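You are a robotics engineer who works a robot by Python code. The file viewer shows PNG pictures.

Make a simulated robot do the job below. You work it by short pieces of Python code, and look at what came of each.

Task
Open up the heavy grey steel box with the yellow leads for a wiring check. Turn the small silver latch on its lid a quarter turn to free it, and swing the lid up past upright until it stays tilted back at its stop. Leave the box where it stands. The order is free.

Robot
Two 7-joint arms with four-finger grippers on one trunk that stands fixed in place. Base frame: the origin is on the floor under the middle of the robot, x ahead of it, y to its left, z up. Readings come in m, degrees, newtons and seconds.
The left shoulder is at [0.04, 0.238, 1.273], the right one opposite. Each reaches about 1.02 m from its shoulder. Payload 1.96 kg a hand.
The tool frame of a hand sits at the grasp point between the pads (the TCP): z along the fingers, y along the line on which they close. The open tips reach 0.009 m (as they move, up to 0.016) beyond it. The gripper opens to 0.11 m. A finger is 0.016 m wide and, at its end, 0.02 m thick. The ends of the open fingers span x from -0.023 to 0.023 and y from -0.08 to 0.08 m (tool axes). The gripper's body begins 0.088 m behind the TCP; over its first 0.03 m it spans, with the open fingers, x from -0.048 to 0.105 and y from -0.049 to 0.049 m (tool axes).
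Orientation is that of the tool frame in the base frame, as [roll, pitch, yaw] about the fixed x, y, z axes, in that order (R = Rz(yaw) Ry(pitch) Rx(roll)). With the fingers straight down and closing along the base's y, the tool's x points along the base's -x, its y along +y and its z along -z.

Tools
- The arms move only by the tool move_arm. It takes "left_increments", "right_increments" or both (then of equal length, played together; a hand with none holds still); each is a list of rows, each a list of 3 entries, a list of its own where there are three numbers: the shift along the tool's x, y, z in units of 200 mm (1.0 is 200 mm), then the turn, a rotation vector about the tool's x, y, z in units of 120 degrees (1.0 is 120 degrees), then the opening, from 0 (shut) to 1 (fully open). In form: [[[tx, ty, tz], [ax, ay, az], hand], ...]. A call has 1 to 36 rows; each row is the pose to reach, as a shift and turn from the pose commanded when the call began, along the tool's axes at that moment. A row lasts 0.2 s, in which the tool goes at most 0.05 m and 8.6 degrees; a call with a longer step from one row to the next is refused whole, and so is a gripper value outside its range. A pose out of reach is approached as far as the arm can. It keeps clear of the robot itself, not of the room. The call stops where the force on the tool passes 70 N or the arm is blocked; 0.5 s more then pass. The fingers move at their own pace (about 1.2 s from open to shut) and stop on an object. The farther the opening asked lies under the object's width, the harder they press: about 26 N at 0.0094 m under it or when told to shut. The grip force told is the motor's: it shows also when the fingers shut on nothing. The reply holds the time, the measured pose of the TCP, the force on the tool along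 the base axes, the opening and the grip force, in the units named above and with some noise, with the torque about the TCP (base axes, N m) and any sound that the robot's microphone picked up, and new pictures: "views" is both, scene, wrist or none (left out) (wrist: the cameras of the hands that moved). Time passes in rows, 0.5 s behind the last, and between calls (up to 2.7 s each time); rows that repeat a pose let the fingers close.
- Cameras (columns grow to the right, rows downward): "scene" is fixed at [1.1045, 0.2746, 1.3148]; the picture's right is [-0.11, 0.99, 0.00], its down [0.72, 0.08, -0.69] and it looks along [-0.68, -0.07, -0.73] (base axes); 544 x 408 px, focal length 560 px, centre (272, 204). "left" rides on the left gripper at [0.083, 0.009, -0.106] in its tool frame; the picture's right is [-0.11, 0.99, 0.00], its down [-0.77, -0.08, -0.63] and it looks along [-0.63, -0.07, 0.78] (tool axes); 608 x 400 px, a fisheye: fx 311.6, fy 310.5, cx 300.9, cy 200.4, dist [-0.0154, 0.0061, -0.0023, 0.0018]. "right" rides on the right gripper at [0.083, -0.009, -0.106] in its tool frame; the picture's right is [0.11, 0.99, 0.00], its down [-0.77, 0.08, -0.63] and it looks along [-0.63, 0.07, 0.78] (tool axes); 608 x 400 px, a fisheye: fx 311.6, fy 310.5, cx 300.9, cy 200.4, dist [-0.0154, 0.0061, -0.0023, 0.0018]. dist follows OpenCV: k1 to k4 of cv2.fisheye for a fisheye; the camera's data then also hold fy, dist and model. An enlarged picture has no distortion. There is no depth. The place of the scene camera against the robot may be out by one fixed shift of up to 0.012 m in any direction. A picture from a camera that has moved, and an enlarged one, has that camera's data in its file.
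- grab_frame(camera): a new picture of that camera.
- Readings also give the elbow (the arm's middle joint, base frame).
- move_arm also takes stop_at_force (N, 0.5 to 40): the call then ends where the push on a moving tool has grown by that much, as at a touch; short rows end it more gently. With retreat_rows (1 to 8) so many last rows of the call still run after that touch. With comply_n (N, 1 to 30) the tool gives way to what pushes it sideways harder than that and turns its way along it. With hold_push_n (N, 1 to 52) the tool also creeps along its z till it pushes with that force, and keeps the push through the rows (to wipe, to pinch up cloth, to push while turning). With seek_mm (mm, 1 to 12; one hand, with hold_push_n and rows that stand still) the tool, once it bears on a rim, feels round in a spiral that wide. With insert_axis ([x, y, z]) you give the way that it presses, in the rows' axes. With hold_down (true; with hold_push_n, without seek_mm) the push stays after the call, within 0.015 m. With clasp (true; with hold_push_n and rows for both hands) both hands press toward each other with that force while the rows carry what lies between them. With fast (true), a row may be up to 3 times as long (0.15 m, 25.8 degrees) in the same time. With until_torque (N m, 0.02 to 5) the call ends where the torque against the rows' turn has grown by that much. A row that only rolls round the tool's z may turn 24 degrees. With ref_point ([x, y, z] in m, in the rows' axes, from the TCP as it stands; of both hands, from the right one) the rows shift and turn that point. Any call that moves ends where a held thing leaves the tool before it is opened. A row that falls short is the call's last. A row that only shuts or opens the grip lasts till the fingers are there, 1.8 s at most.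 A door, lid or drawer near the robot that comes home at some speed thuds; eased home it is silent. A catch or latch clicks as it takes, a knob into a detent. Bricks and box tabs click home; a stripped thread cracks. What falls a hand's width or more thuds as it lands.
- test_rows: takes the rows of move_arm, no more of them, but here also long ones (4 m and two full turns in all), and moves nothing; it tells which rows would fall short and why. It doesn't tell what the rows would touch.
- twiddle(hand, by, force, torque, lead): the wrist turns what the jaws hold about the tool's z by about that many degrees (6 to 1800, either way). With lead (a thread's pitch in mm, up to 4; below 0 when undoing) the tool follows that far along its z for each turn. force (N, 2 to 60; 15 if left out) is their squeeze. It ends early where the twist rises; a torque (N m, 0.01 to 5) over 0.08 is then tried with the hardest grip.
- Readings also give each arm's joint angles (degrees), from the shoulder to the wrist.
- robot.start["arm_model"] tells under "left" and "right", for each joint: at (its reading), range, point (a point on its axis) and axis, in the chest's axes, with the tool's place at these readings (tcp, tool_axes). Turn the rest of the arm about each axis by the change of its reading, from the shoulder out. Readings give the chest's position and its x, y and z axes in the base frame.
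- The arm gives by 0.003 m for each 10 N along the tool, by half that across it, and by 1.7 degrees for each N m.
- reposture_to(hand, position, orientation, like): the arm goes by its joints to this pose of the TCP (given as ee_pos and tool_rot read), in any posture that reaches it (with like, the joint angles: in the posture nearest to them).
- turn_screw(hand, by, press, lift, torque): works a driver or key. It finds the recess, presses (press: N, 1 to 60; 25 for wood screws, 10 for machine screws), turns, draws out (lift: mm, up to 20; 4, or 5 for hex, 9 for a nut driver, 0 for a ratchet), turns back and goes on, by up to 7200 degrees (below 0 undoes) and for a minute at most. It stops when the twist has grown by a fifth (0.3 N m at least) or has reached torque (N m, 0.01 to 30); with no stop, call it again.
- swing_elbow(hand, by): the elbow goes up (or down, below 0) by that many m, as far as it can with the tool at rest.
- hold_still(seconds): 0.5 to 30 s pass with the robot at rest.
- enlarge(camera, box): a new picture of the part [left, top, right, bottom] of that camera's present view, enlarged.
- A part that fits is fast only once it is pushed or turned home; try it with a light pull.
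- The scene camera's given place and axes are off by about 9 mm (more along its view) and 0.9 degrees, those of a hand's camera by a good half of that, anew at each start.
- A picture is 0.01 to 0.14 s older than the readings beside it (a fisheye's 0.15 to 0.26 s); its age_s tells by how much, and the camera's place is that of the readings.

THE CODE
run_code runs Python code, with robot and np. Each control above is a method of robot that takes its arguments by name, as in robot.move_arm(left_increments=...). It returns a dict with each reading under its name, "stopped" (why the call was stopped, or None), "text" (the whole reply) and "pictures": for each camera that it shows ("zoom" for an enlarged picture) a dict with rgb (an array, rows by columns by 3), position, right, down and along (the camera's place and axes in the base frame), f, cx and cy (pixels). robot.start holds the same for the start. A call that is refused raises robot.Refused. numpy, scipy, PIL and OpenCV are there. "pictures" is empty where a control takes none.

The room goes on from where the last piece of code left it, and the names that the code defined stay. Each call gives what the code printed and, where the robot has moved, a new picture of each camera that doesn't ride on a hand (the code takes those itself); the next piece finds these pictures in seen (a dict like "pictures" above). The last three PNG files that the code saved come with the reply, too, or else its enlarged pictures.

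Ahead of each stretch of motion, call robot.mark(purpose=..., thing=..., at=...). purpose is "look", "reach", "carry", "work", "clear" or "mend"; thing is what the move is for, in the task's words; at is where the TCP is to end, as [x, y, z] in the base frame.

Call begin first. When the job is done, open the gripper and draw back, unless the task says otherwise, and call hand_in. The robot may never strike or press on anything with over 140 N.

Request:
begin()

```text
The code runs in /workdir/runs/start0.
clock: 0.0
left_ee_pos: [0.3773, 0.4731, 0.8963]
left_tool_rot: [179.9, 0.0, -153.9]
left_contact_force: [0.2, 0.3, 0.0]
left_wrist_torque: [-0.01, 0.0, -0.01]
left_grip_width: 0.1098
left_grip_force: 0.1
left_joint angles: [13.9, 77.2, -29.9, 123.8, 102.4, -101.6, 97.2]
left_elbow: [0.0948, 0.6653, 1.1674]
right_ee_pos: [0.6284, -0.0001, 0.9]
right_tool_rot: [-180.0, 0.0, -154.0]
right_contact_force: [-0.5, 0.1, -0.6]
right_wrist_torque: [0.01, 0.01, 0.0]
right_grip_width: 0.1103
right_grip_force: 0.0
right_joint angles: [91.1, 9.2, -115.6, 79.3, 117.9, -77.0, 64.2]
right_elbow: [0.4816, -0.2812, 1.2654]
chest position: [0.0006, -0.0012, 1.2727]
chest axes: [[1.0, 0.0, 0.0], [0.0, 1.0, 0.0], [0.0, 0.0, 1.0]]
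at 0 s; pictures: scene
```

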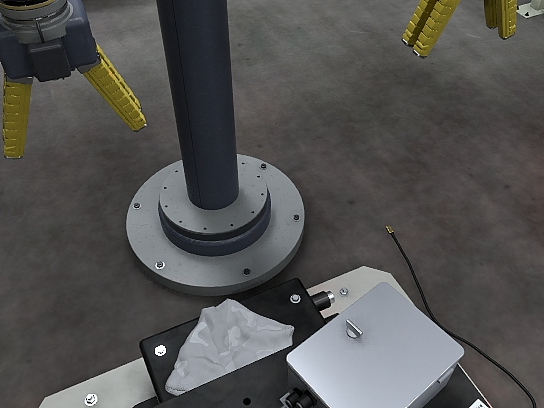

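```python
from PIL import Image
import json
print(robot.start.keys())
print(robot.start['arm_model'])
def sv(p,n): Image.fromarray(p['rgb']).save(n)
P0={}
for c in ['left','right']:
    r=robot.grab_frame(camera=c)
    p=list(r['pictures'].values())[0]; P0[c]=p
    print({k:v for k,v in p.items() if k!='rgb'})
    sv(p,c+'.png')
r=robot.enlarge(camera='scene',box=[270,250,480,408])
p=r['pictures']['zoom'];print({k:v for k,v in p.items() if k!='rgb'}, p['rgb'].shape); P0['z']=p
sv(p,'z.png')
```

```text
dict_keys(['stopped', 'text', 'clock', 'left_ee_pos', 'left_tool_rot', 'left_contact_force', 'left_wrist_torque', 'left_grip_width', 'left_grip_force', 'left_joint angles', 'left_elbow', 'right_ee_pos', 'right_tool_rot', 'right_contact_force', 'right_wrist_torque', 'right_grip_width', 'right_grip_force', 'right_joint angles', 'right_elbow', 'chest position', 'chest axes', 'pictures', 'arm_model'])
{'left': {'at': [13.89, 77.19, -29.89, 123.77, 102.42, -101.6, 97.18], 'range': [[-66.0, 170.0], [-23.0, 147.0], [-147.0, 147.0], [2.0, 144.0], [-164.0, 164.0], [-164.0, 164.0], [-172.0, 172.0]], 'point': [[0.04, 0.1611, 0.0], [0.04, 0.2383, 0.0], [0.0471, 0.3678, -0.0286], [0.0953, 0.6662, -0.104], [0.1986, 0.6213, -0.1257], [0.3778, 0.4732, -0.1489], [0.3778, 0.4732, -0.2039]], 'axis': [[0.0, -1.0, 0.0], [0.9708, 0.0, 0.24], [-0.0532, -0.9751, 0.2153], [-0.2808, -0.1923, -0.9403], [-0.767, 0.6339, 0.0994], [-0.8192, -0.2806, 0.5002], [0.0, -0.0001, 1.0]], 'slides': [False, False, False, False, False, False, False], 'tcp': [0.3778, 0.4732, -0.3768], 'tool_axes': [[-0.8981, -0.4398, 0.0], [-0.4398, 0.8981, 0.0001], [0.0, 0.0001, -1.0]]}, 'right': {'at': [91.06, 9.2, -115.58, 79.28, 117.86, -77.05, 64.19], 'range': [[-66.0, 170.0], [-23.0, 147.0], [-147.0, 147.0], [2.0, 144.0], [-164.0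, 164.0], [-164.0, 164.0], [-172.0, 172.0]], 'point': [[0.04, -0.1611, 0.0], [0.04, -0.2383, 0.0], [0.171, -0.2595, 0.0024], [0.4818, -0.2796, -0.0061], [0.5496, -0.1974, -0.0488], [0.6274, 0.0, -0.1465], [0.6274, 0.0, -0.2015]], 'axis': [[0.0, -1.0, 0.0], [0.0185, 0.0, -0.9998], [0.987, -0.1599, 0.0183], [0.0523, 0.4262, 0.9031], [0.3332, 0.8451, -0.4181], [0.8662, 0.0031, -0.4997], [0.0005, 0.0, -1.0]], 'slides': [False, False, False, False, False, False, False], 'tcp': [0.6275, 0.0, -0.3743], 'tool_axes': [[-0.8987, -0.4386, -0.0005], [-0.4386, 0.8987, -0.0002], [0.0005, 0.0, -1.0]]}}
{'position': array([0.3008, 0.4439, 1.0014]), 'right': array([-3.418e-01,  9.397e-01, -5.000e-04]), 'down': array([0.7303, 0.266 , 0.6292]), 'along': array([ 0.5914,  0.2147, -0.7772]), 'f': 311.6, 'cx': 300.9, 'cy': 200.4, 'fy': 310.5, 'dist': array([-0.0154,  0.0061, -0.0023,  0.0018]), 'model': 'fisheye', 'age_s': 0.226}
{'position': array([ 0.5567, -0.0424,  1.0045]), 'right': array([-5.307e-01,  8.476e-01, -7.000e-04]), 'down': array([0.6574, 0.4122, 0.6308]), 'along': array([ 0.535 ,  0.3344, -0.7759]), 'f': 311.6, 'cx': 300.9, 'cy': 200.4, 'fy': 310.5, 'dist': array([-0.0154,  0.0061, -0.0023,  0.0018]), 'model': 'fisheye', 'age_s': 0.185}
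{'position': array([1.1045, 0.2746, 1.3148]), 'right': array([-0.1051,  0.9945,  0.    ]), 'down': array([ 0.7228,  0.0764, -0.6868]), 'along': array([-0.683 , -0.0722, -0.7268]), 'f': 1447.3, 'cx': 6.0, 'cy': -118.8, 'age_s': 0.018} (408, 544, 3)
at 0 s; pictures: left.png, right.png, z.png
```

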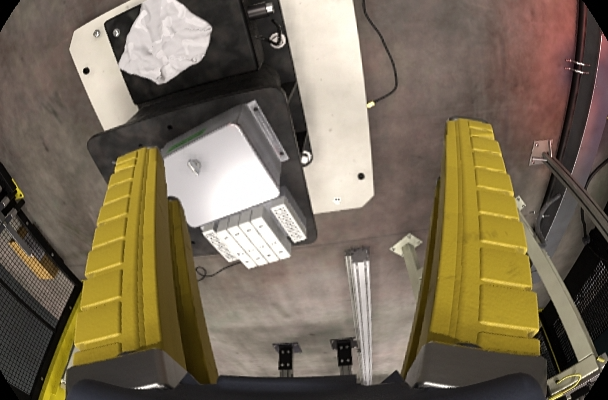

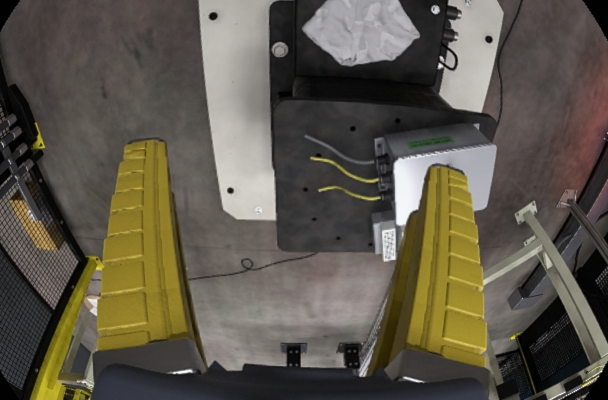

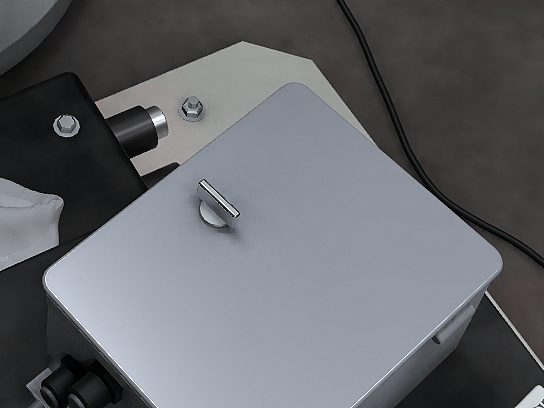

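```python
def zoom(c,box,n):
    r=robot.enlarge(camera=c,box=box)
    p=r['pictures']['zoom'];print(n,{k:v for k,v in p.items() if k!='rgb'}, p['rgb'].shape)
    sv(p,n+'.png'); return p
zl=zoom('left',[140,85,320,265],'zl')
zr=zoom('right',[350,100,510,260],'zr')
zs=zoom('scene',[325,305,385,350],'zs')
```

```text
zl {'position': array([0.3008, 0.4439, 1.0014]), 'right': array([-3.418e-01,  9.397e-01, -5.000e-04]), 'down': array([0.7303, 0.266 , 0.6292]), 'along': array([ 0.5914,  0.2147, -0.7772]), 'f': 909.7, 'cx': 549.1, 'cy': 395.3, 'age_s': 0.226} (608, 608, 3)
zr {'position': array([ 0.5567, -0.0424,  1.0045]), 'right': array([-5.307e-01,  8.476e-01, -7.000e-04]), 'down': array([0.6574, 0.4122, 0.6308]), 'along': array([ 0.535 ,  0.3344, -0.7759]), 'f': 893.6, 'cx': -142.3, 'cy': 380.4, 'age_s': 0.185} (608, 608, 3)
zs {'position': array([1.1045, 0.2746, 1.3148]), 'right': array([-0.1051,  0.9945,  0.    ]), 'down': array([ 0.7228,  0.0764, -0.6868]), 'along': array([-0.683 , -0.0722, -0.7268]), 'f': 5081.7, 'cx': -480.5, 'cy': -915.7, 'age_s': 0.018} (408, 544, 3)
at 0 s; pictures: zl.png, zr.png, zs.png
```

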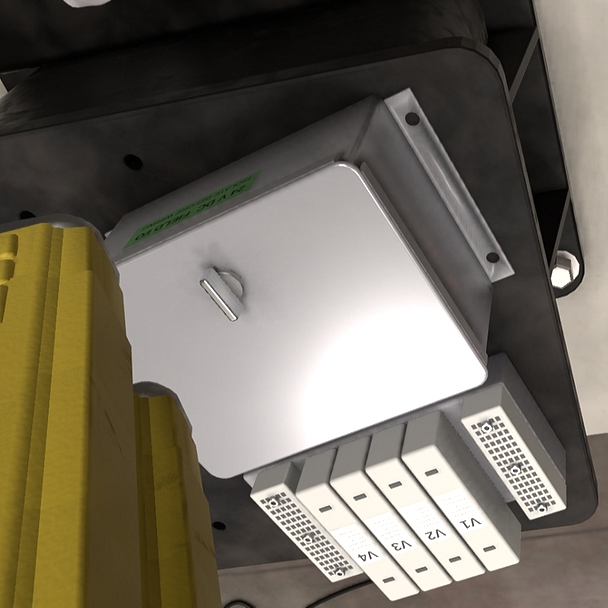

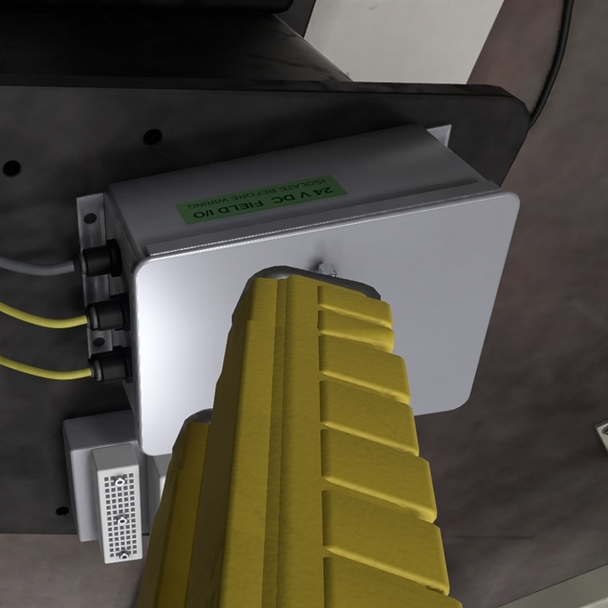

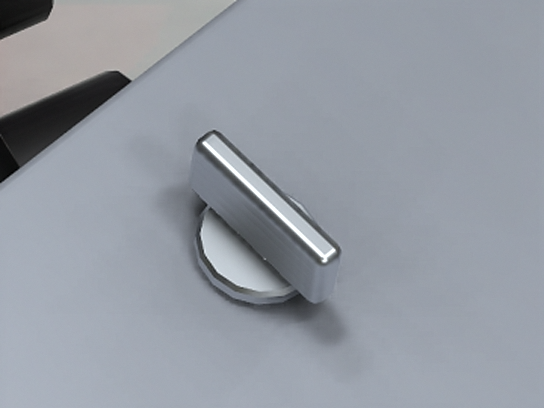

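```python
import cv2
from scipy.spatial.transform import Rotation as Ro
np.set_printoptions(precision=4,suppress=True)
def ray(p,u,v):
    if p.get('model')=='fisheye':
        K=np.array([[p['f'],0,p['cx']],[0,p['fy'],p['cy']],[0,0,1.]])
        x,y=cv2.fisheye.undistortPoints(np.array([[[u,v]]],float),K,np.array(p['dist'],float))[0,0]
    else: x,y=(u-p['cx'])/p['f'],(v-p['cy'])/p['f']
    d=x*np.array(p['right'])+y*np.array(p['down'])+np.array(p['along'])
    return np.array(p['position'],float),d/np.linalg.norm(d)
def tri(*obs):
    A=np.zeros((3,3));b=np.zeros(3);rs=[ray(*o) for o in obs]
    for o,d in rs:
        M=np.eye(3)-np.outer(d,d);A+=M;b+=M@o
    X=np.linalg.solve(A,b)
    return X,np.array([np.linalg.norm(np.cross(X-o,d)) for o,d in rs])
def onz(p,u,v,z):
    o,d=ray(p,u,v);return o+d*(z-o[2])/d[2]
def proj(p,X):
    d=np.array(X)-p['position'];c=np.array([d@p['right'],d@p['down'],d@p['along']])
    if p.get('model')=='fisheye':
        K=np.array([[p['f'],0,p['cx']],[0,p['fy'],p['cy']],[0,0,1.]])
        return cv2.fisheye.distortPoints(np.array([[c[:2]/c[2]]]),K,np.array(p['dist'],float))[0,0]
    return np.array([p['cx']+p['f']*c[0]/c[2],p['cy']+p['f']*c[1]/c[2]])
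z=P0['z']
print('A',tri((z,295,78),(zl,352,158),(zr,522,190)),tri((zl,352,158),(zr,522,190)))
print('B',tri((z,39,277),(zr,133,259)))
print('C',tri((z,509,261),(zl,492,378),(zr,467,405)),tri((zl,492,378),(zr,467,405)))
print('D',tri((zl,212,483),(zr,141,457)))
print('L1',tri((zs,207,137),(zl,202,281)))
print('L2',tri((zs,330,256),(zl,235,319)))
```

```text
A (array([0.5427, 0.4085, 0.5386]), array([0.0106, 0.0099, 0.0144])) (array([0.5508, 0.417 , 0.5211]), array([0.0074, 0.0074]))
B (array([0.702 , 0.2463, 0.552 ]), array([0.0058, 0.0058]))
C (array([0.6606, 0.5274, 0.5386]), array([0.0087, 0.0089, 0.0137])) (array([0.6728, 0.5386, 0.5213]), array([0.0065, 0.0065]))
D (array([0.8301, 0.3739, 0.5278]), array([0.0057, 0.0057]))
L1 (array([0.6277, 0.3472, 0.5562]), array([0.0045, 0.0045]))
L2 (array([0.6481, 0.3684, 0.5556]), array([0.0046, 0.0046]))
at 0 s; pictures: none, as the robot has not moved
```

```python
from scipy.spatial.transform import Slerp
def RR(rpy): return Ro.from_euler('xyz',rpy,degrees=True)
cmdP=np.array(robot.start['left_ee_pos']); cmdR=RR(robot.start['left_tool_rot'])
def row(P,R,g,P0_=None,R0_=None):
    P0_=cmdP if P0_ is None else P0_; R0_=cmdR if R0_ is None else R0_
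    t=R0_.inv().apply(np.array(P)-P0_)/0.2
    a=(R0_.inv()*R).as_rotvec(degrees=True)/120
    return [[float(x) for x in t],[float(x) for x in a],float(g)]
def down(yaw): return RR([180,0,yaw])
L=np.array([0.640,0.360,0.555])
for sgn in (1,-1):
    rows=[row(L+[0,0,0.08],down(-135),0.5),row(L,down(-135),0.5)]+[row(L,down(-135+sgn*a),0.0) for a in (30,60,90)]
    print(robot.test_rows(left_increments=rows)['text'])
```

```text
every row is in reach
every row is in reach
at 0 s; pictures: scene
```

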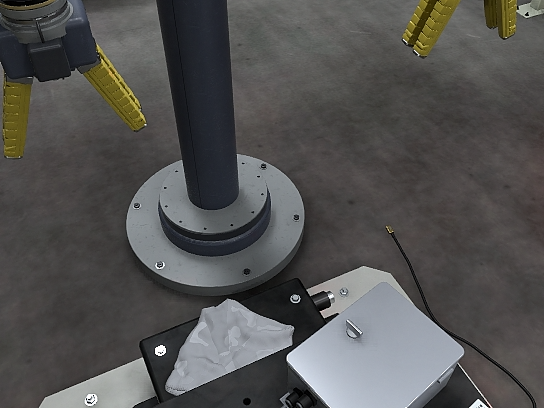

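```python
z1=zoom('scene',[275,340,355,400],'z1')
z2=zoom('scene',[415,335,495,395],'z2')
z3=zoom('right',[370,120,430,180],'z3')
```

```text
z1 {'position': array([1.1045, 0.2746, 1.3148]), 'right': array([-0.1051,  0.9945,  0.    ]), 'down': array([ 0.7228,  0.0764, -0.6868]), 'along': array([-0.683 , -0.0722, -0.7268]), 'f': 3811.3, 'cx': -20.4, 'cy': -924.8, 'age_s': 0.018} (408, 544, 3)
z2 {'position': array([1.1045, 0.2746, 1.3148]), 'right': array([-0.1051,  0.9945,  0.    ]), 'down': array([ 0.7228,  0.0764, -0.6868]), 'along': array([-0.683 , -0.0722, -0.7268]), 'f': 3811.3, 'cx': -972.4, 'cy': -890.8, 'age_s': 0.018} (408, 544, 3)
z3 {'position': array([ 0.5567, -0.0424,  1.0045]), 'right': array([-0.5307,  0.8476, -0.0007]), 'down': array([0.6574, 0.4122, 0.6308]), 'along': array([ 0.535 ,  0.3344, -0.7759]), 'f': 2268.1, 'cx': -465.8, 'cy': 700.5, 'age_s': 0.185} (608, 608, 3)
at 0 s; pictures: z1.png, z2.png, z3.png
```

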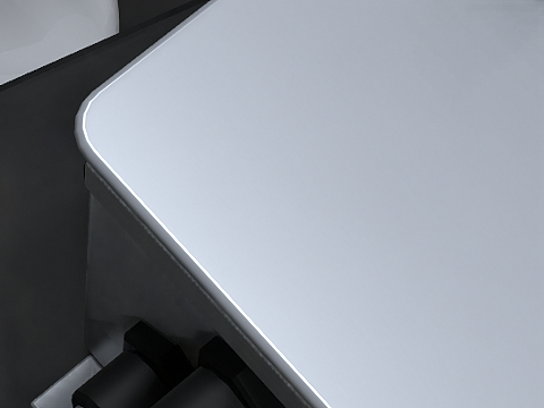

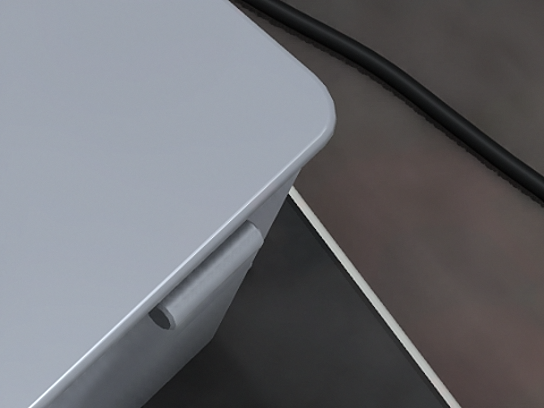

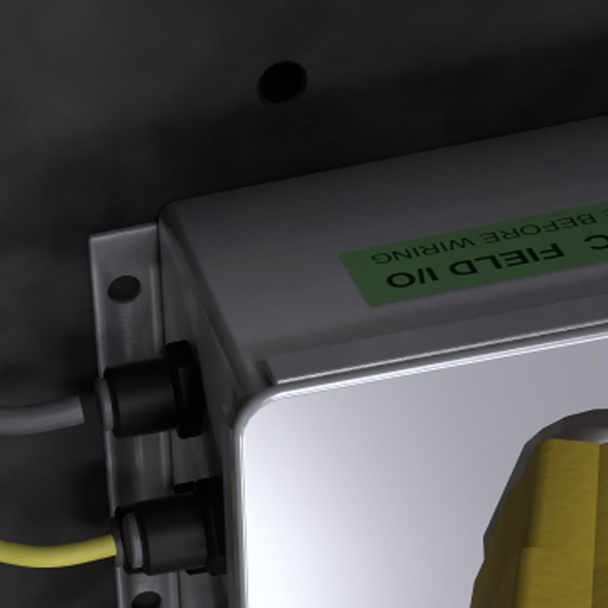

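```python
z4=zoom('left',[210,95,270,155],'z4')
z5=zoom('left',[245,160,305,220],'z5')
z6=zoom('right',[450,110,510,170],'z6')
```

```text
z4 {'position': array([0.3008, 0.4439, 1.0014]), 'right': array([-0.3418,  0.9397, -0.0005]), 'down': array([0.7303, 0.266 , 0.6292]), 'along': array([ 0.5914,  0.2147, -0.7772]), 'f': 2268.1, 'cx': 773.5, 'cy': 886.0, 'age_s': 0.226} (608, 608, 3)
z5 {'position': array([0.3008, 0.4439, 1.0014]), 'right': array([-0.3418,  0.9397, -0.0005]), 'down': array([0.7303, 0.266 , 0.6292]), 'along': array([ 0.5914,  0.2147, -0.7772]), 'f': 2268.1, 'cx': 495.8, 'cy': 381.3, 'age_s': 0.226} (608, 608, 3)
z6 {'position': array([ 0.5567, -0.0424,  1.0045]), 'right': array([-0.5307,  0.8476, -0.0007]), 'down': array([0.6574, 0.4122, 0.6308]), 'along': array([ 0.535 ,  0.3344, -0.7759]), 'f': 1969.4, 'cx': -1029.7, 'cy': 764.4, 'age_s': 0.185} (608, 608, 3)
at 0 s; pictures: z4.png, z5.png, z6.png
```

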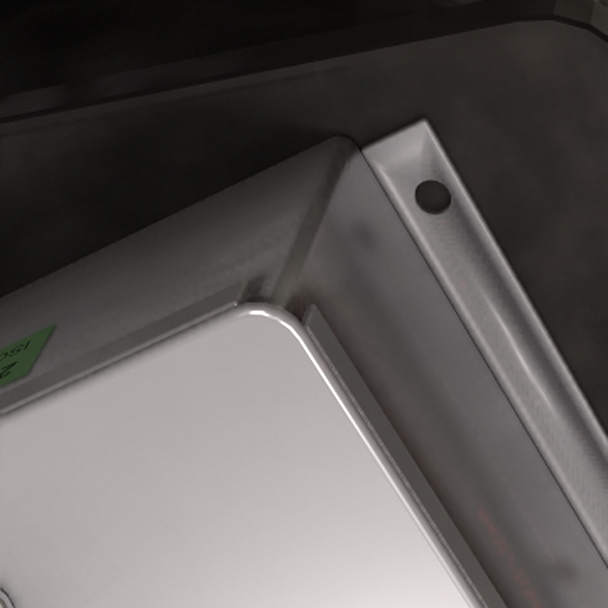

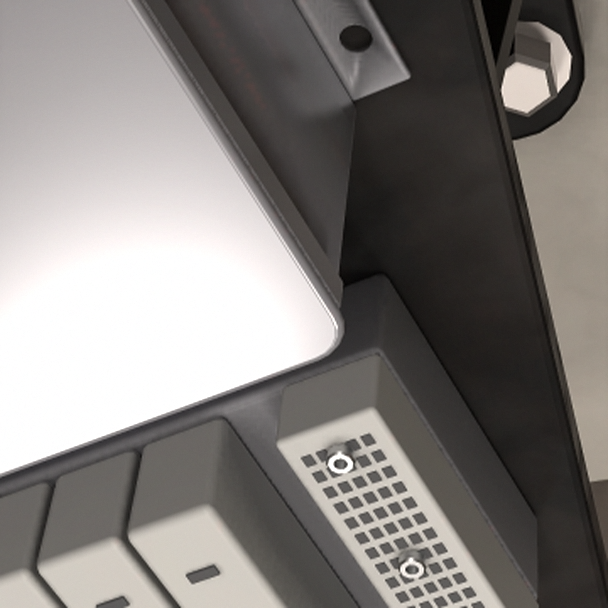

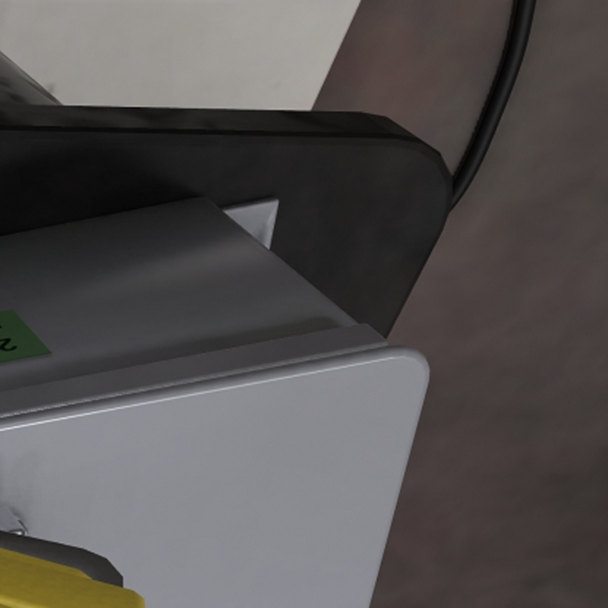

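```python
cmdG=1.0
last=None
def show(r):
    print('stopped:',r['stopped'],'| t',r['clock'])
    for k in ['left_ee_pos','left_tool_rot','left_contact_force','left_wrist_torque','left_grip_width','left_grip_force','left_joint angles','left_elbow']: print(' ',k,r[k])
def play(poses,**kw):
    global cmdP,cmdR,cmdG,last
    rows=[row(*p) for p in poses]
    r=robot.move_arm(left_increments=rows,**kw); last=r
    cmdP,cmdR,cmdG=np.array(poses[-1][0]),poses[-1][1],poses[-1][2]
    if r['stopped'] or 'comply_n' in kw or 'hold_push_n' in kw:
        cmdP=np.array(r['left_ee_pos']);cmdR=RR(r['left_tool_rot'])
    print('\n'.join(l for l in r['text'].split('\n') if not l.startswith('right_') and not l.startswith('chest')))
    return r
def ease(n): 
    s=np.arange(1,n+1)/n; return 0.5*(0.5-0.5*np.cos(np.pi*s))+0.5*s
def line(P,R,g,n,via=None):
    sl=Slerp([0,1],Ro.concatenate([cmdR,R])); P=np.array(P)
    out=[]
    for s in ease(n):
        s=min(s,1.0)
        p=cmdP+(P-cmdP)*s if via is None else (1-s)**2*cmdP+2*s*(1-s)*np.array(via)+s*s*P
        out.append((p,sl(s),cmdG+(g-cmdG)*s))
    return out
robot.mark(purpose='reach',thing='small silver latch on the lid',at=[0.64,0.36,0.555])
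r=play(line([0.615,0.365,0.665],down(-135),0.42,11,via=[0.55,0.39,0.80]),views='wrist')
p1=robot.grab_frame(camera='left')['pictures']['left']; sv(p1,'p1.png')
print(proj(p1,L))
```

```text
clock: 2.7
left_ee_pos: [0.6165, 0.3644, 0.6626]
left_tool_rot: [-180.0, -0.3, -135.0]
left_contact_force: [-0.6, 0.6, 0.5]
left_wrist_torque: [-0.01, -0.02, -0.04]
left_grip_width: 0.0476
left_grip_force: 3.3
left_joint angles: [35.1, 29.7, -39.8, 64.1, 73.5, -98.2, 91.5]
left_elbow: [0.2872, 0.4389, 0.966]
left joints allow a turn about the tool's z of: [260.0, -80.0]
[276.3329 126.7995]
at 3 s; pictures: scene, p1.png
```

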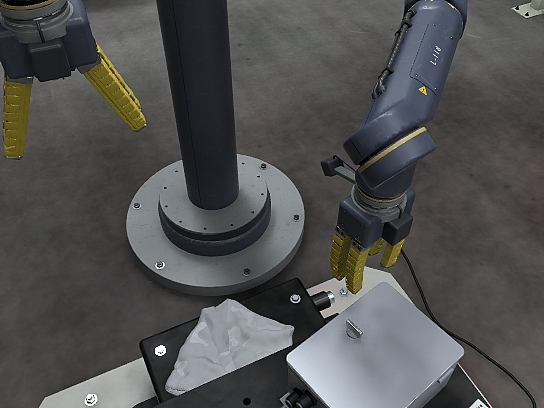

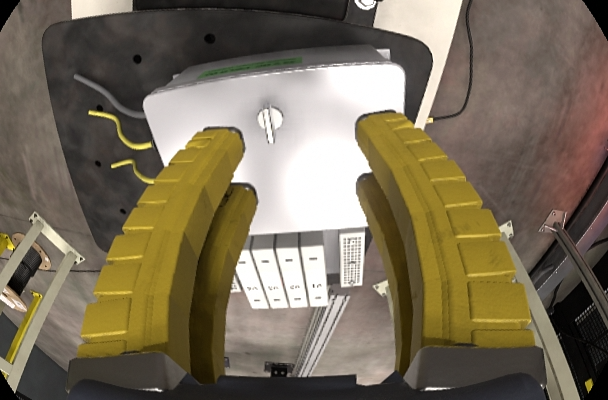

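```python
a1=zoom('left',[130,20,430,250],'a1')
a2=zoom('left',[235,88,305,158],'a2')
a3=zoom('scene',[300,205,450,345],'a3')
```

```text
a1 {'position': array([0.5501, 0.3113, 0.7679]), 'right': array([-0.6265,  0.7795,  0.0004]), 'down': array([0.6066, 0.4873, 0.6281]), 'along': array([ 0.4894,  0.3937, -0.7782]), 'f': 497.7, 'cx': 355.2, 'cy': 447.0, 'age_s': 0.232} (608, 608, 3)
a2 {'position': array([0.5501, 0.3113, 0.7679]), 'right': array([-0.6265,  0.7795,  0.0004]), 'down': array([0.6066, 0.4873, 0.6281]), 'along': array([ 0.4894,  0.3937, -0.7782]), 'f': 2268.1, 'cx': 544.0, 'cy': 897.6, 'age_s': 0.232} (608, 608, 3)
a3 {'position': array([1.1045, 0.2746, 1.3148]), 'right': array([-0.1051,  0.9945,  0.    ]), 'down': array([ 0.7228,  0.0764, -0.6868]), 'along': array([-0.683 , -0.0722, -0.7268]), 'f': 1633.4, 'cx': -28.2, 'cy': -2.9, 'age_s': 0.023} (408, 544, 3)
at 3 s; pictures: a1.png, a2.png, a3.png
```

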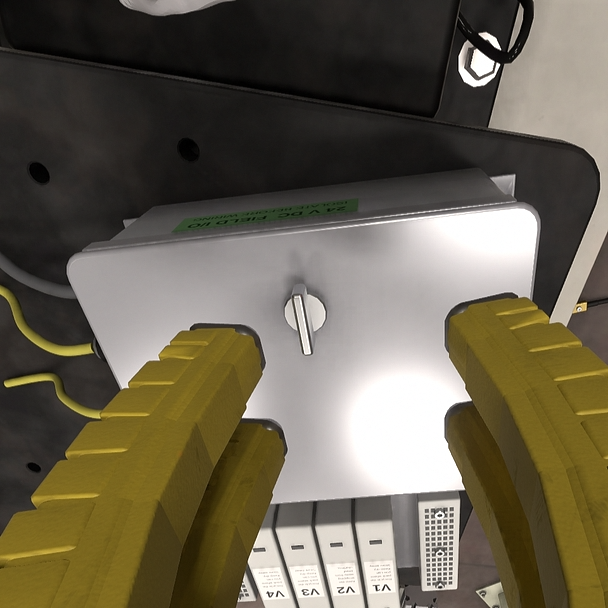

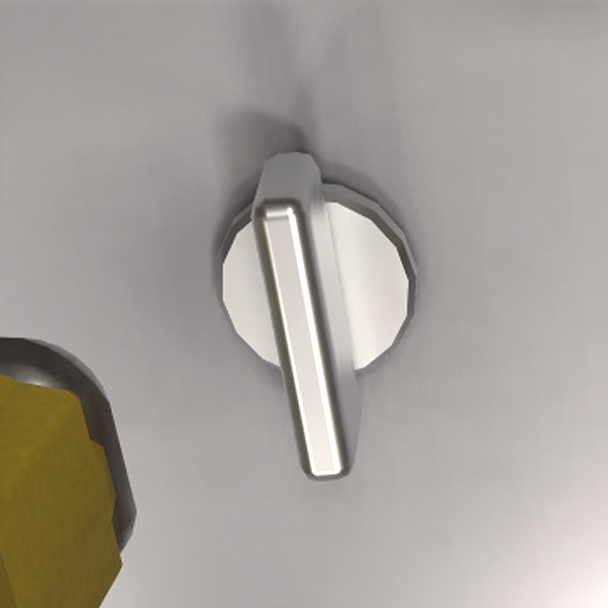

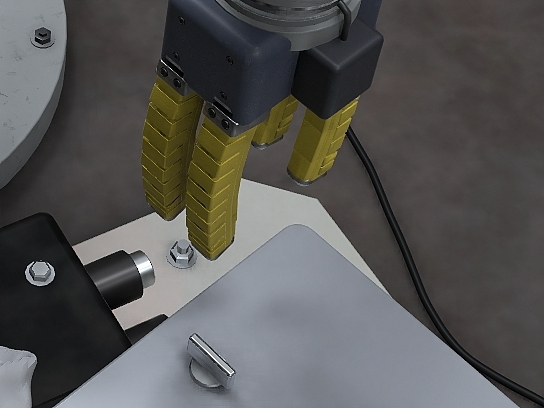

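```python
from scipy.optimize import least_squares
T1=(np.array(last['left_ee_pos']),RR(last['left_tool_rot']))
def corr(p,e):
    M=np.array([p['right'],p['down'],p['along']]).T
    M2=M@Ro.from_rotvec(e[3:]).as_matrix()
    q=dict(p);q['position']=np.array(p['position'])+M@e[:3];q['right'],q['down'],q['along']=M2.T
    return q
obs={
'H1':[('l',zl,132,161),('r',z3,282,81),('l',a1,188,149)],
'H2':[('r',zr,11,168),('l',a1,39,173)],
'F1':[('l',z4,427,120),('r',z6,278,199),('l',a1,515,174)],
'L1':[('s',zs,208,138),('l',zl,202,281),('l',a2,279,211)],
'L2':[('s',zs,329,256),('l',zl,235,319),('l',a2,326,472)],
'bolt':[('s',z,192,103),('l',a1,483,62),('l',P0['left'],277,39)],
'A':[('s',z,295,78),('l',zl,352,158),('r',zr,522,190),('l',a1,541,204)],
'B':[('s',z,39,277),('r',zr,133,259),('l',a1,62,254)],
'C':[('s',z,509,261),('l',zl,492,378),('r',zr,467,405)],
'D':[('l',zl,212,483),('r',zr,141,457)],
}
known=[('s',a3,212,245,T1[0]+T1[1].apply([-0.015,-0.034,0.014]),0.003),('s',a3,165,205,T1[0]+T1[1].apply([0.015,-0.034,0.014]),0.003),
('s',a3,308,172,T1[0]+T1[1].apply([-0.015,0.034,0.014]),0.003),('s',a3,265,135,T1[0]+T1[1].apply([0.015,0.034,0.014]),0.003)]
def BA():
    names=list(obs)
    X0=np.concatenate([np.zeros(18)]+[tri(*[o[1:] for o in obs[n]])[0] for n in names])
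    def res(x):
        E={'l':x[:6],'r':x[6:12],'s':x[12:18]};out=[]
        for k,s in (('l',0.55),('r',0.55),('s',1.0)):
            out+=list(E[k][:3]/(0.006*s))+list(E[k][3:]/np.radians(0.55*s))
        Xs={n:x[18+3*i:21+3*i] for i,n in enumerate(names)}
        for n in names:
            for c,p,u,v in obs[n]:
                out+=list((proj(corr(p,E[c]),Xs[n])-[u,v])/p['f']/0.0025)
        for c,p,u,v,X,s in known:
            out+=list((proj(corr(p,E[c]),X)-[u,v])/p['f']*np.linalg.norm(X-p['position'])/s)
        for a,b in (('A','B'),('A','C'),('A','D'),('L1','L2'),('H1','H2')): out.append((Xs[a][2]-Xs[b][2])/0.0007)
        return np.array(out)
    s=least_squares(res,X0,x_scale=0.01);x=s.x
    sd=np.sqrt(np.diag(np.linalg.inv(s.jac.T@s.jac)))
    print('cost',2*s.cost,len(s.fun)-len(x))
    E={'l':x[:6],'r':x[6:12],'s':x[12:18]}
    for k in E: print(k,E[k][:3],np.degrees(E[k][3:]))
    Xs={n:x[18+3*i:21+3*i] for i,n in enumerate(names)}
    for i,n in enumerate(names): print(n,Xs[n],sd[18+3*i:21+3*i])
    return E,Xs
E,Xs=BA()
for a,b in (('A','B'),('A','C'),('B','D'),('L1','L2')):
    d=Xs[b]-Xs[a];print(a,b,np.linalg.norm(d),np.degrees(np.arctan2(d[1],d[0])))
# fingertip inner edges in the tool frame
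for pp in (a1,corr(a1,E['l'])):
  for u,v in ((265,362),(445,338),(287,450),(444,432),(250,330),(452,310),(195,325),(515,295)):
    o,d=ray(pp,u,v);o=T1[1].inv().apply(o-T1[0]);d=T1[1].inv().apply(d)
    print((u,v),o+d*(0.012-o[2])/d[2])
```

```text
cost 1254.1063909715824 41
l [0.0079 0.008  0.006 ] [ 1.4573  0.6983 -0.1929]
r [-0.0027 -0.0057 -0.0085] [ 0.9426  0.4746 -0.1513]
s [-0.023  -0.0672  0.0108] [-6.4101  2.1289 -0.6341]
H1 [0.6531 0.2704 0.3925] [0.0023 0.0017 0.0042]
H2 [0.7282 0.1994 0.3927] [0.0024 0.0019 0.0042]
F1 [0.5294 0.4437 0.3972] [0.0023 0.002  0.0041]
L1 [0.6421 0.361  0.522 ] [0.0019 0.0016 0.0035]
L2 [0.6642 0.3837 0.522 ] [0.0019 0.0017 0.0035]
bolt [0.4558 0.4277 0.1415] [0.0031 0.0025 0.0069]
A [0.5371 0.428  0.5062] [0.0021 0.0018 0.0032]
B [0.7048 0.2588 0.5063] [0.0019 0.0017 0.0032]
C [0.6641 0.5528 0.5059] [0.0022 0.0021 0.0032]
D [0.8272 0.3866 0.5061] [0.0025 0.0021 0.0033]
A B 0.23819040891032073 -45.24403458831753
A C 0.1780697923107775 44.52278162668097
B D 0.17700009575803932 46.234705186169975
L1 L2 0.031677337896642434 45.72577379905103
(265, 362) [ 0.0219 -0.0215  0.012 ]
(445, 338) [0.0237 0.0261 0.012 ]
(287, 450) [-0.0086 -0.0216  0.012 ]
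(444, 432) [-0.0069  0.0259  0.012 ]
(250, 330) [ 0.0313 -0.0232  0.012 ]
(452, 310) [0.0312 0.0277 0.012 ]
(195, 325) [ 0.0342 -0.0367  0.012 ]
(515, 295) [0.0334 0.0429 0.012 ]
(265, 362) [ 0.0144 -0.0126  0.012 ]
(445, 338) [0.0164 0.0345 0.012 ]
(287, 450) [-0.0152 -0.0122  0.012 ]
(444, 432) [-0.0134  0.0346  0.012 ]
(250, 330) [ 0.0236 -0.0144  0.012 ]
(452, 310) [0.0237 0.0361 0.012 ]
(195, 325) [ 0.0263 -0.0278  0.012 ]
(515, 295) [0.026  0.0512 0.012 ]
at 3 s; pictures: none, as the robot has not moved
```

```python
for c,p,u,v,X,s in known: print((u,v),proj(p,X))
known_bak=known; known=[]
E,Xs=BA()
for n in obs: print(n,[np.round((proj(corr(p,E[c]),Xs[n])-[u,v])/p['f']*1000,1) for c,p,u,v in obs[n]])
for a,b in (('A','B'),('A','C'),('B','D'),('L1','L2')):
    d=Xs[b]-Xs[a];print(a,b,np.linalg.norm(d),np.degrees(np.arctan2(d[1],d[0])))
```

```text
(212, 245) [227.7563 278.2571]
(165, 205) [184.3804 238.0495]
(308, 172) [324.1685 206.0804]
(265, 135) [280.4812 168.6662]
cost 1173.5081631986034 33
l [0.0019 0.0113 0.019 ] [ 1.4259  1.3212 -0.1213]
r [-0.0043 -0.0037 -0.0035] [ 0.7791  0.0858 -0.0998]
s [-0.0186 -0.0469  0.0112] [-6.2711  2.2287 -0.4095]
H1 [0.6649 0.2752 0.3785] [0.0027 0.0024 0.0046]
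H2 [0.7409 0.2038 0.3785] [0.0028 0.0025 0.0046]
F1 [0.539  0.4485 0.3888] [0.0026 0.0026 0.0043]
L1 [0.654  0.3659 0.5105] [0.0024 0.0023 0.0038]
L2 [0.6763 0.3889 0.5106] [0.0024 0.0023 0.0038]
bolt [0.4642 0.4343 0.1322] [0.0033 0.0031 0.0072]
A [0.5472 0.433  0.4959] [0.0024 0.0024 0.0035]
B [0.7165 0.2635 0.4958] [0.0024 0.0023 0.0035]
C [0.6763 0.5586 0.4956] [0.0026 0.0026 0.0036]
D [0.8402 0.3919 0.4958] [0.003  0.0026 0.0036]
H1 [array([-7.4, -2.2]), array([-0.9, -1. ]), array([3.3, 2.6])]
H2 [array([-0.6,  0.9]), array([ 0.4, -0.5])]
F1 [array([-0.1, -5.5]), array([ 8.1, -1.6]), array([-5.5,  3.4])]
L1 [array([-2.5, -4. ]), array([ 4.1, -0.5]), array([-1.8,  0.6])]
L2 [array([-0.6, -1.9]), array([3.5, 1.9]), array([-1.4, -1. ])]
bolt [array([16.8, 49.8]), array([ 20.1, -14.5]), array([-22.1,  15.7])]
A [array([  0.3, -19.4]), array([ 8.9, -8.4]), array([-0.1, -1.9]), array([-7.5,  3.9])]
B [array([-8.5, -8.7]), array([-4.5,  3.5]), array([2.8, 1. ])]
C [array([-2.8, -8.9]), array([4. , 3.9]), array([-4.6,  0.9])]
D [array([-0.8,  3. ]), array([ 1.3, -2.2])]
A B 0.23965119693833273 -45.03231313337308
A C 0.1801439092324945 44.2053353633773
B D 0.17833639249982797 46.08382451424664
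L1 L2 0.032055161651679744 45.94021803357241
at 3 s; pictures: none, as the robot has not moved
```

```python
obs['bolt']=obs['bolt'][1:]
for known in ([],known_bak):
    E,Xs=BA()
    for n in obs: print(n,[np.round((proj(corr(p,E[c]),Xs[n])-[u,v])/p['f']*1000,1) for c,p,u,v in obs[n]])
    for a,b in (('A','B'),('A','C'),('B','D'),('L1','L2')):
        d=Xs[b]-Xs[a];print(a,b,np.linalg.norm(d),np.degrees(np.arctan2(d[1],d[0])))
    pp=corr(a1,E['l'])
    for u,v in ((265,362),(445,338),(287,450),(444,432),(250,330),(452,310),(195,325),(515,295)):
        o,d=ray(pp,u,v);o=T1[1].inv().apply(o-T1[0]);d=T1[1].inv().apply(d)
        print((u,v),o+d*(0.012-o[2])/d[2])
```

```text
cost 31.69586296330929 31
l [-0.0008  0.0047  0.0042] [ 0.0486 -0.0639 -0.0244]
r [ 0.0006 -0.0039 -0.0038] [ 0.4407  0.1687 -0.0673]
s [ 0.0003  0.0052 -0.0043] [-0.7936  0.3702  0.3896]
H1 [0.6587 0.2652 0.4129] [0.0026 0.0024 0.0046]
H2 [0.7301 0.1974 0.4129] [0.0028 0.0024 0.0046]
F1 [0.5418 0.4328 0.4142] [0.0025 0.0026 0.0043]
L1 [0.6426 0.35   0.5448] [0.0024 0.0023 0.0038]
L2 [0.6637 0.3709 0.5448] [0.0024 0.0023 0.0038]
bolt [0.4759 0.434  0.0563] [0.0033 0.0033 0.009 ]
A [0.5466 0.414  0.5257] [0.0024 0.0025 0.0035]
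B [0.7034 0.2539 0.5255] [0.0024 0.0023 0.0035]
C [0.667  0.5348 0.5257] [0.0026 0.0027 0.0036]
D [0.8268 0.3741 0.526 ] [0.003  0.0027 0.0036]
H1 [array([-1.5,  1.2]), array([-0.6, -0.7]), array([ 1.1, -0. ])]
H2 [array([-0.1,  0.1]), array([ 0. , -0.1])]
F1 [array([-0.7, -0.9]), array([ 0.5, -0.8]), array([-0.1,  1. ])]
L1 [array([-0.1,  0.7]), array([-0.2,  0. ]), array([ 0.2, -0.1])]
L2 [array([0.4, 1. ]), array([-2. ,  0.3]), array([0.8, 0. ])]
bolt [array([-1.3, -3.1]), array([4.2, 5.4])]
A [array([1.7, 0.2]), array([-2.2, -0.9]), array([ 1. , -0.7]), array([0. , 0.8])]
B [array([-2.5, -1.1]), array([1.4, 0.1]), array([-0.2,  0.7])]
C [array([ 0.6, -0. ]), array([-0.4, -0.7]), array([-0. ,  0.6])]
D [array([ 2.3, -2.3]), array([-2.4,  0.2])]
A B 0.22403977727698562 -45.590157577537546
A C 0.1705837311615058 45.09464904652969
B D 0.17226019417126484 44.215591567594934
L1 L2 0.029747121764520785 44.835229152012765
(265, 362) [ 0.016 -0.023  0.012]
(445, 338) [0.0179 0.0244 0.012 ]
(287, 450) [-0.0144 -0.0231  0.012 ]
(444, 432) [-0.0126  0.0242  0.012 ]
(250, 330) [ 0.0254 -0.0248  0.012 ]
(452, 310) [0.0253 0.0261 0.012 ]
(195, 325) [ 0.0283 -0.0382  0.012 ]
(515, 295) [0.0275 0.0411 0.012 ]
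cost 33.10033606163727 39
l [0.0006 0.0056 0.0038] [ 0.0791 -0.0841  0.0073]
r [ 0.0015 -0.0036 -0.0039] [ 0.4209  0.2284 -0.0281]
s [ 0.0016  0.0044 -0.0044] [-0.7572  0.4025  0.4534]
H1 [0.658  0.2665 0.4141] [0.0023 0.0017 0.004 ]
H2 [0.7293 0.1986 0.4141] [0.0024 0.0018 0.004 ]
F1 [0.5412 0.434  0.4155] [0.0023 0.002  0.004 ]
L1 [0.6419 0.3512 0.5461] [0.002  0.0016 0.0032]
L2 [0.663  0.3721 0.546 ] [0.002  0.0016 0.0032]
bolt [0.4752 0.4352 0.0577] [0.0033 0.0028 0.0089]
A [0.5461 0.4152 0.5268] [0.0022 0.0018 0.003 ]
B [0.7026 0.2552 0.5266] [0.002  0.0016 0.0031]
C [0.6664 0.536  0.5268] [0.0022 0.002  0.0031]
D [0.826  0.3752 0.5271] [0.0025 0.0021 0.0031]
H1 [array([-1.6,  1.2]), array([-0.6, -0.8]), array([1.1, 0. ])]
H2 [array([-0.,  0.]), array([ 0., -0.])]
F1 [array([-0.8, -1. ]), array([ 0.4, -0.8]), array([-0.,  1.])]
L1 [array([-0.4,  0.9]), array([-0.3, -0. ]), array([ 0.3, -0. ])]
L2 [array([0.1, 1.1]), array([-2.1,  0.2]), array([1. , 0.1])]
bolt [array([-1.3, -3.1]), array([4.1, 5.3])]
A [array([1.4, 0.5]), array([-2.3, -1. ]), array([ 1. , -0.6]), array([0.1, 0.9])]
B [array([-2.7, -0.8]), array([1.7, 0.2]), array([-0.2,  0.7])]
C [array([0.4, 0. ]), array([-0.3, -0.8]), array([-0.1,  0.6])]
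D [array([ 2.2, -2.3]), array([-2.4,  0.2])]
A B 0.2238081061195472 -45.63262744960102
A C 0.17048375239131866 45.102114568527995
B D 0.1721237874926547 44.18189722197731
L1 L2 0.02969888645576125 44.80632355739192
(265, 362) [ 0.015 -0.022  0.012]
(445, 338) [0.0168 0.0258 0.012 ]
(287, 450) [-0.0156 -0.0221  0.012 ]
(444, 432) [-0.0139  0.0256  0.012 ]
(250, 330) [ 0.0245 -0.0237  0.012 ]
(452, 310) [0.0243 0.0275 0.012 ]
(195, 325) [ 0.0273 -0.0373  0.012 ]
(515, 295) [0.0265 0.0427 0.012 ]
at 3 s; pictures: none, as the robot has not moved
```

```python
L=np.array([0.6532,0.3603,0.540])
for sgn in (1,-1):
    rows=[row(L+[0,0,0.04],down(-135),0.2),row(L,down(-135),0.2)]+[row(L,down(-135+sgn*a),0.0) for a in (30,60,75,90)]
    print(robot.test_rows(left_increments=rows)['text'])
```

```text
left hand would fall short: row 2, 3, 4, 5, 6 (row 2: the arm is stretched; short by 0.025 m and 0.0 degrees; no clear posture reaches the last pose from here)
left hand would fall short: row 2, 3, 4, 5, 6 (row 2: the arm is stretched; short by 0.025 m and 0.0 degrees; no clear posture reaches the last pose from here)
at 3 s; pictures: scene
```

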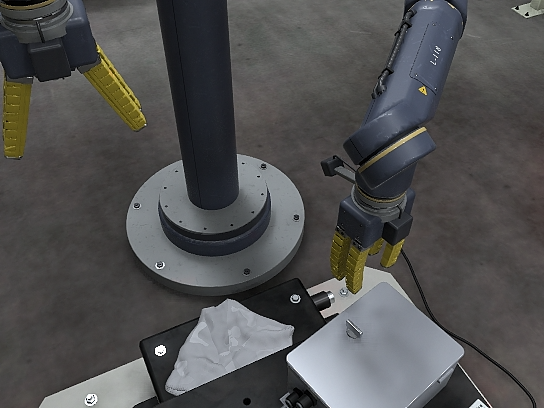

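```python
az=np.arctan2(L[1]-0.238,L[0]-0.04); print(np.degrees(az))
def lean(deg,a=None):
    a=az if a is None else a
    return Ro.from_rotvec(-np.radians(deg)*np.array([-np.sin(a),np.cos(a),0]))
print((lean(8)*down(-135)).apply([0,0,1]))
for lam in (5,6,7,8):
  for sgn in (1,-1):
    rows=[row(L+[0,0,0.04],lean(lam)*down(-135),0.2),row(L,lean(lam)*down(-135),0.2)]+[row(L,lean(lam)*down(-135+sgn*a),0.0) for a in (30,60,75,90)]
    print(lam,sgn,robot.test_rows(left_increments=rows)['text'])
```

```text
11.27938239531318
[ 0.1365  0.0272 -0.9903]
5 1 every row is in reach
5 -1 every row is in reach
6 1 every row is in reach
6 -1 every row is in reach
7 1 every row is in reach
7 -1 every row is in reach
8 1 every row is in reach
8 -1 every row is in reach
at 3 s; pictures: scene
```

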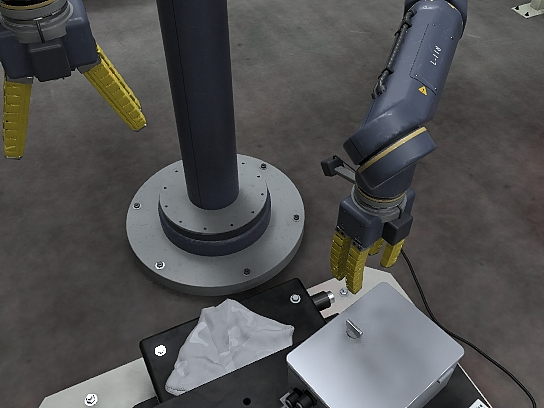

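```python
pr=robot.grab_frame(camera='right')['pictures']['right']
u,v=proj(corr(pr,E['r']),T1[0]+[0,0,0.02]);print(u,v)
b1=zoom('right',[int(u-50),int(v-50),int(u+50),int(v+50)],'b1')
b2=zoom('scene',[325,235,415,300],'b2')
b3=zoom('scene',[80,70,170,138],'b3')
```

```text
496.9425913296385 207.14163597924556
b1 {'position': array([ 0.5567, -0.0422,  1.0046]), 'right': array([-0.5308,  0.8475, -0.001 ]), 'down': array([0.6572, 0.4124, 0.6309]), 'along': array([ 0.5351,  0.3343, -0.7758]), 'f': 1154.2, 'cx': -582.4, 'cy': 270.8, 'age_s': 0.19} (608, 608, 3)
b2 {'position': array([1.1045, 0.2746, 1.3148]), 'right': array([-0.1051,  0.9945,  0.    ]), 'down': array([ 0.7228,  0.0764, -0.6868]), 'along': array([-0.683 , -0.0722, -0.7268]), 'f': 3387.8, 'cx': -320.4, 'cy': -179.8, 'age_s': 0.023} (408, 544, 3)
b3 {'position': array([1.1045, 0.2746, 1.3148]), 'right': array([-0.1051,  0.9945,  0.    ]), 'down': array([ 0.7228,  0.0764, -0.6868]), 'along': array([-0.683 , -0.0722, -0.7268]), 'f': 3362.9, 'cx': 1154.0, 'cy': 804.0, 'age_s': 0.023} (408, 544, 3)
at 3 s; pictures: b1.png, b2.png, b3.png
```

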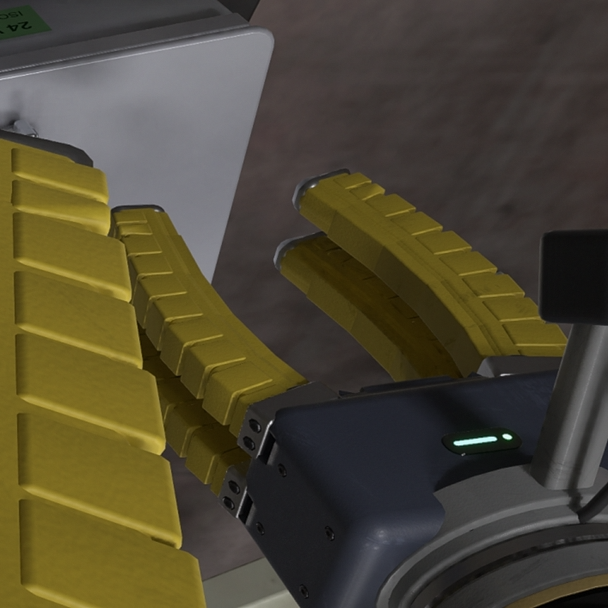

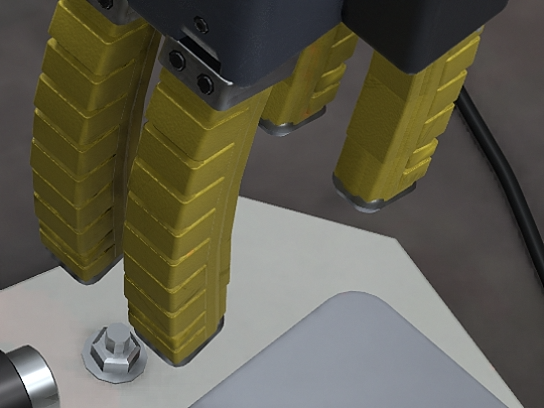

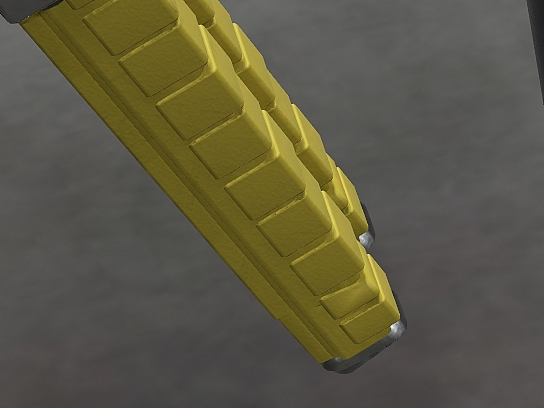

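```python
LAM=6.5
Rg=lean(LAM)*down(-135)
robot.mark(purpose='reach',thing='small silver latch on the lid',at=[0.653,0.360,0.545])
r=play(line([0.652,0.3601,0.572],Rg,0.17,6,via=[0.645,0.361,0.625]))
T2=(np.array(last['left_ee_pos']),RR(last['left_tool_rot']))
p2=robot.grab_frame(camera='left')['pictures']['left']
c1=zoom('left',[230,90,380,240],'c1')
c2=zoom('scene',[310,280,400,348],'c2')
c3=zoom('left',[100,0,500,300],'c3')
```

```text
clock: 4.4
left_ee_pos: [0.6535, 0.3596, 0.5727]
left_tool_rot: [-176.2, 5.3, -135.0]
left_contact_force: [0.4, 0.8, 0.2]
left_wrist_torque: [0.03, 0.0, -0.01]
left_grip_width: 0.0199
left_grip_force: 5.1
left_joint angles: [38.4, 20.3, -41.4, 38.4, 59.6, -70.9, 72.5]
left_elbow: [0.3207, 0.3724, 0.9552]
left joints allow a turn about the tool's z of: [250.0, -110.0]
c1 {'position': array([0.5772, 0.3055, 0.6665]), 'right': array([-0.623 ,  0.7804, -0.0548]), 'down': array([0.5317, 0.4738, 0.702 ]), 'along': array([ 0.5739,  0.4082, -0.71  ]), 'f': 1181.3, 'cx': 286.4, 'cy': 451.3, 'age_s': 0.235} (608, 608, 3)
c2 {'position': array([1.1045, 0.2746, 1.3148]), 'right': array([-0.1051,  0.9945,  0.    ]), 'down': array([ 0.7228,  0.0764, -0.6868]), 'along': array([-0.683 , -0.0722, -0.7268]), 'f': 3362.9, 'cx': -226.0, 'cy': -456.0, 'age_s': 0.027} (408, 544, 3)
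c3 {'position': array([0.5772, 0.3055, 0.6665]), 'right': array([-0.623 ,  0.7804, -0.0548]), 'down': array([0.5317, 0.4738, 0.702 ]), 'along': array([ 0.5739,  0.4082, -0.71  ]), 'f': 329.3, 'cx': 305.8, 'cy': 392.0, 'age_s': 0.235} (608, 608, 3)
at 4 s; pictures: scene, c1.png, c2.png, c3.png
```

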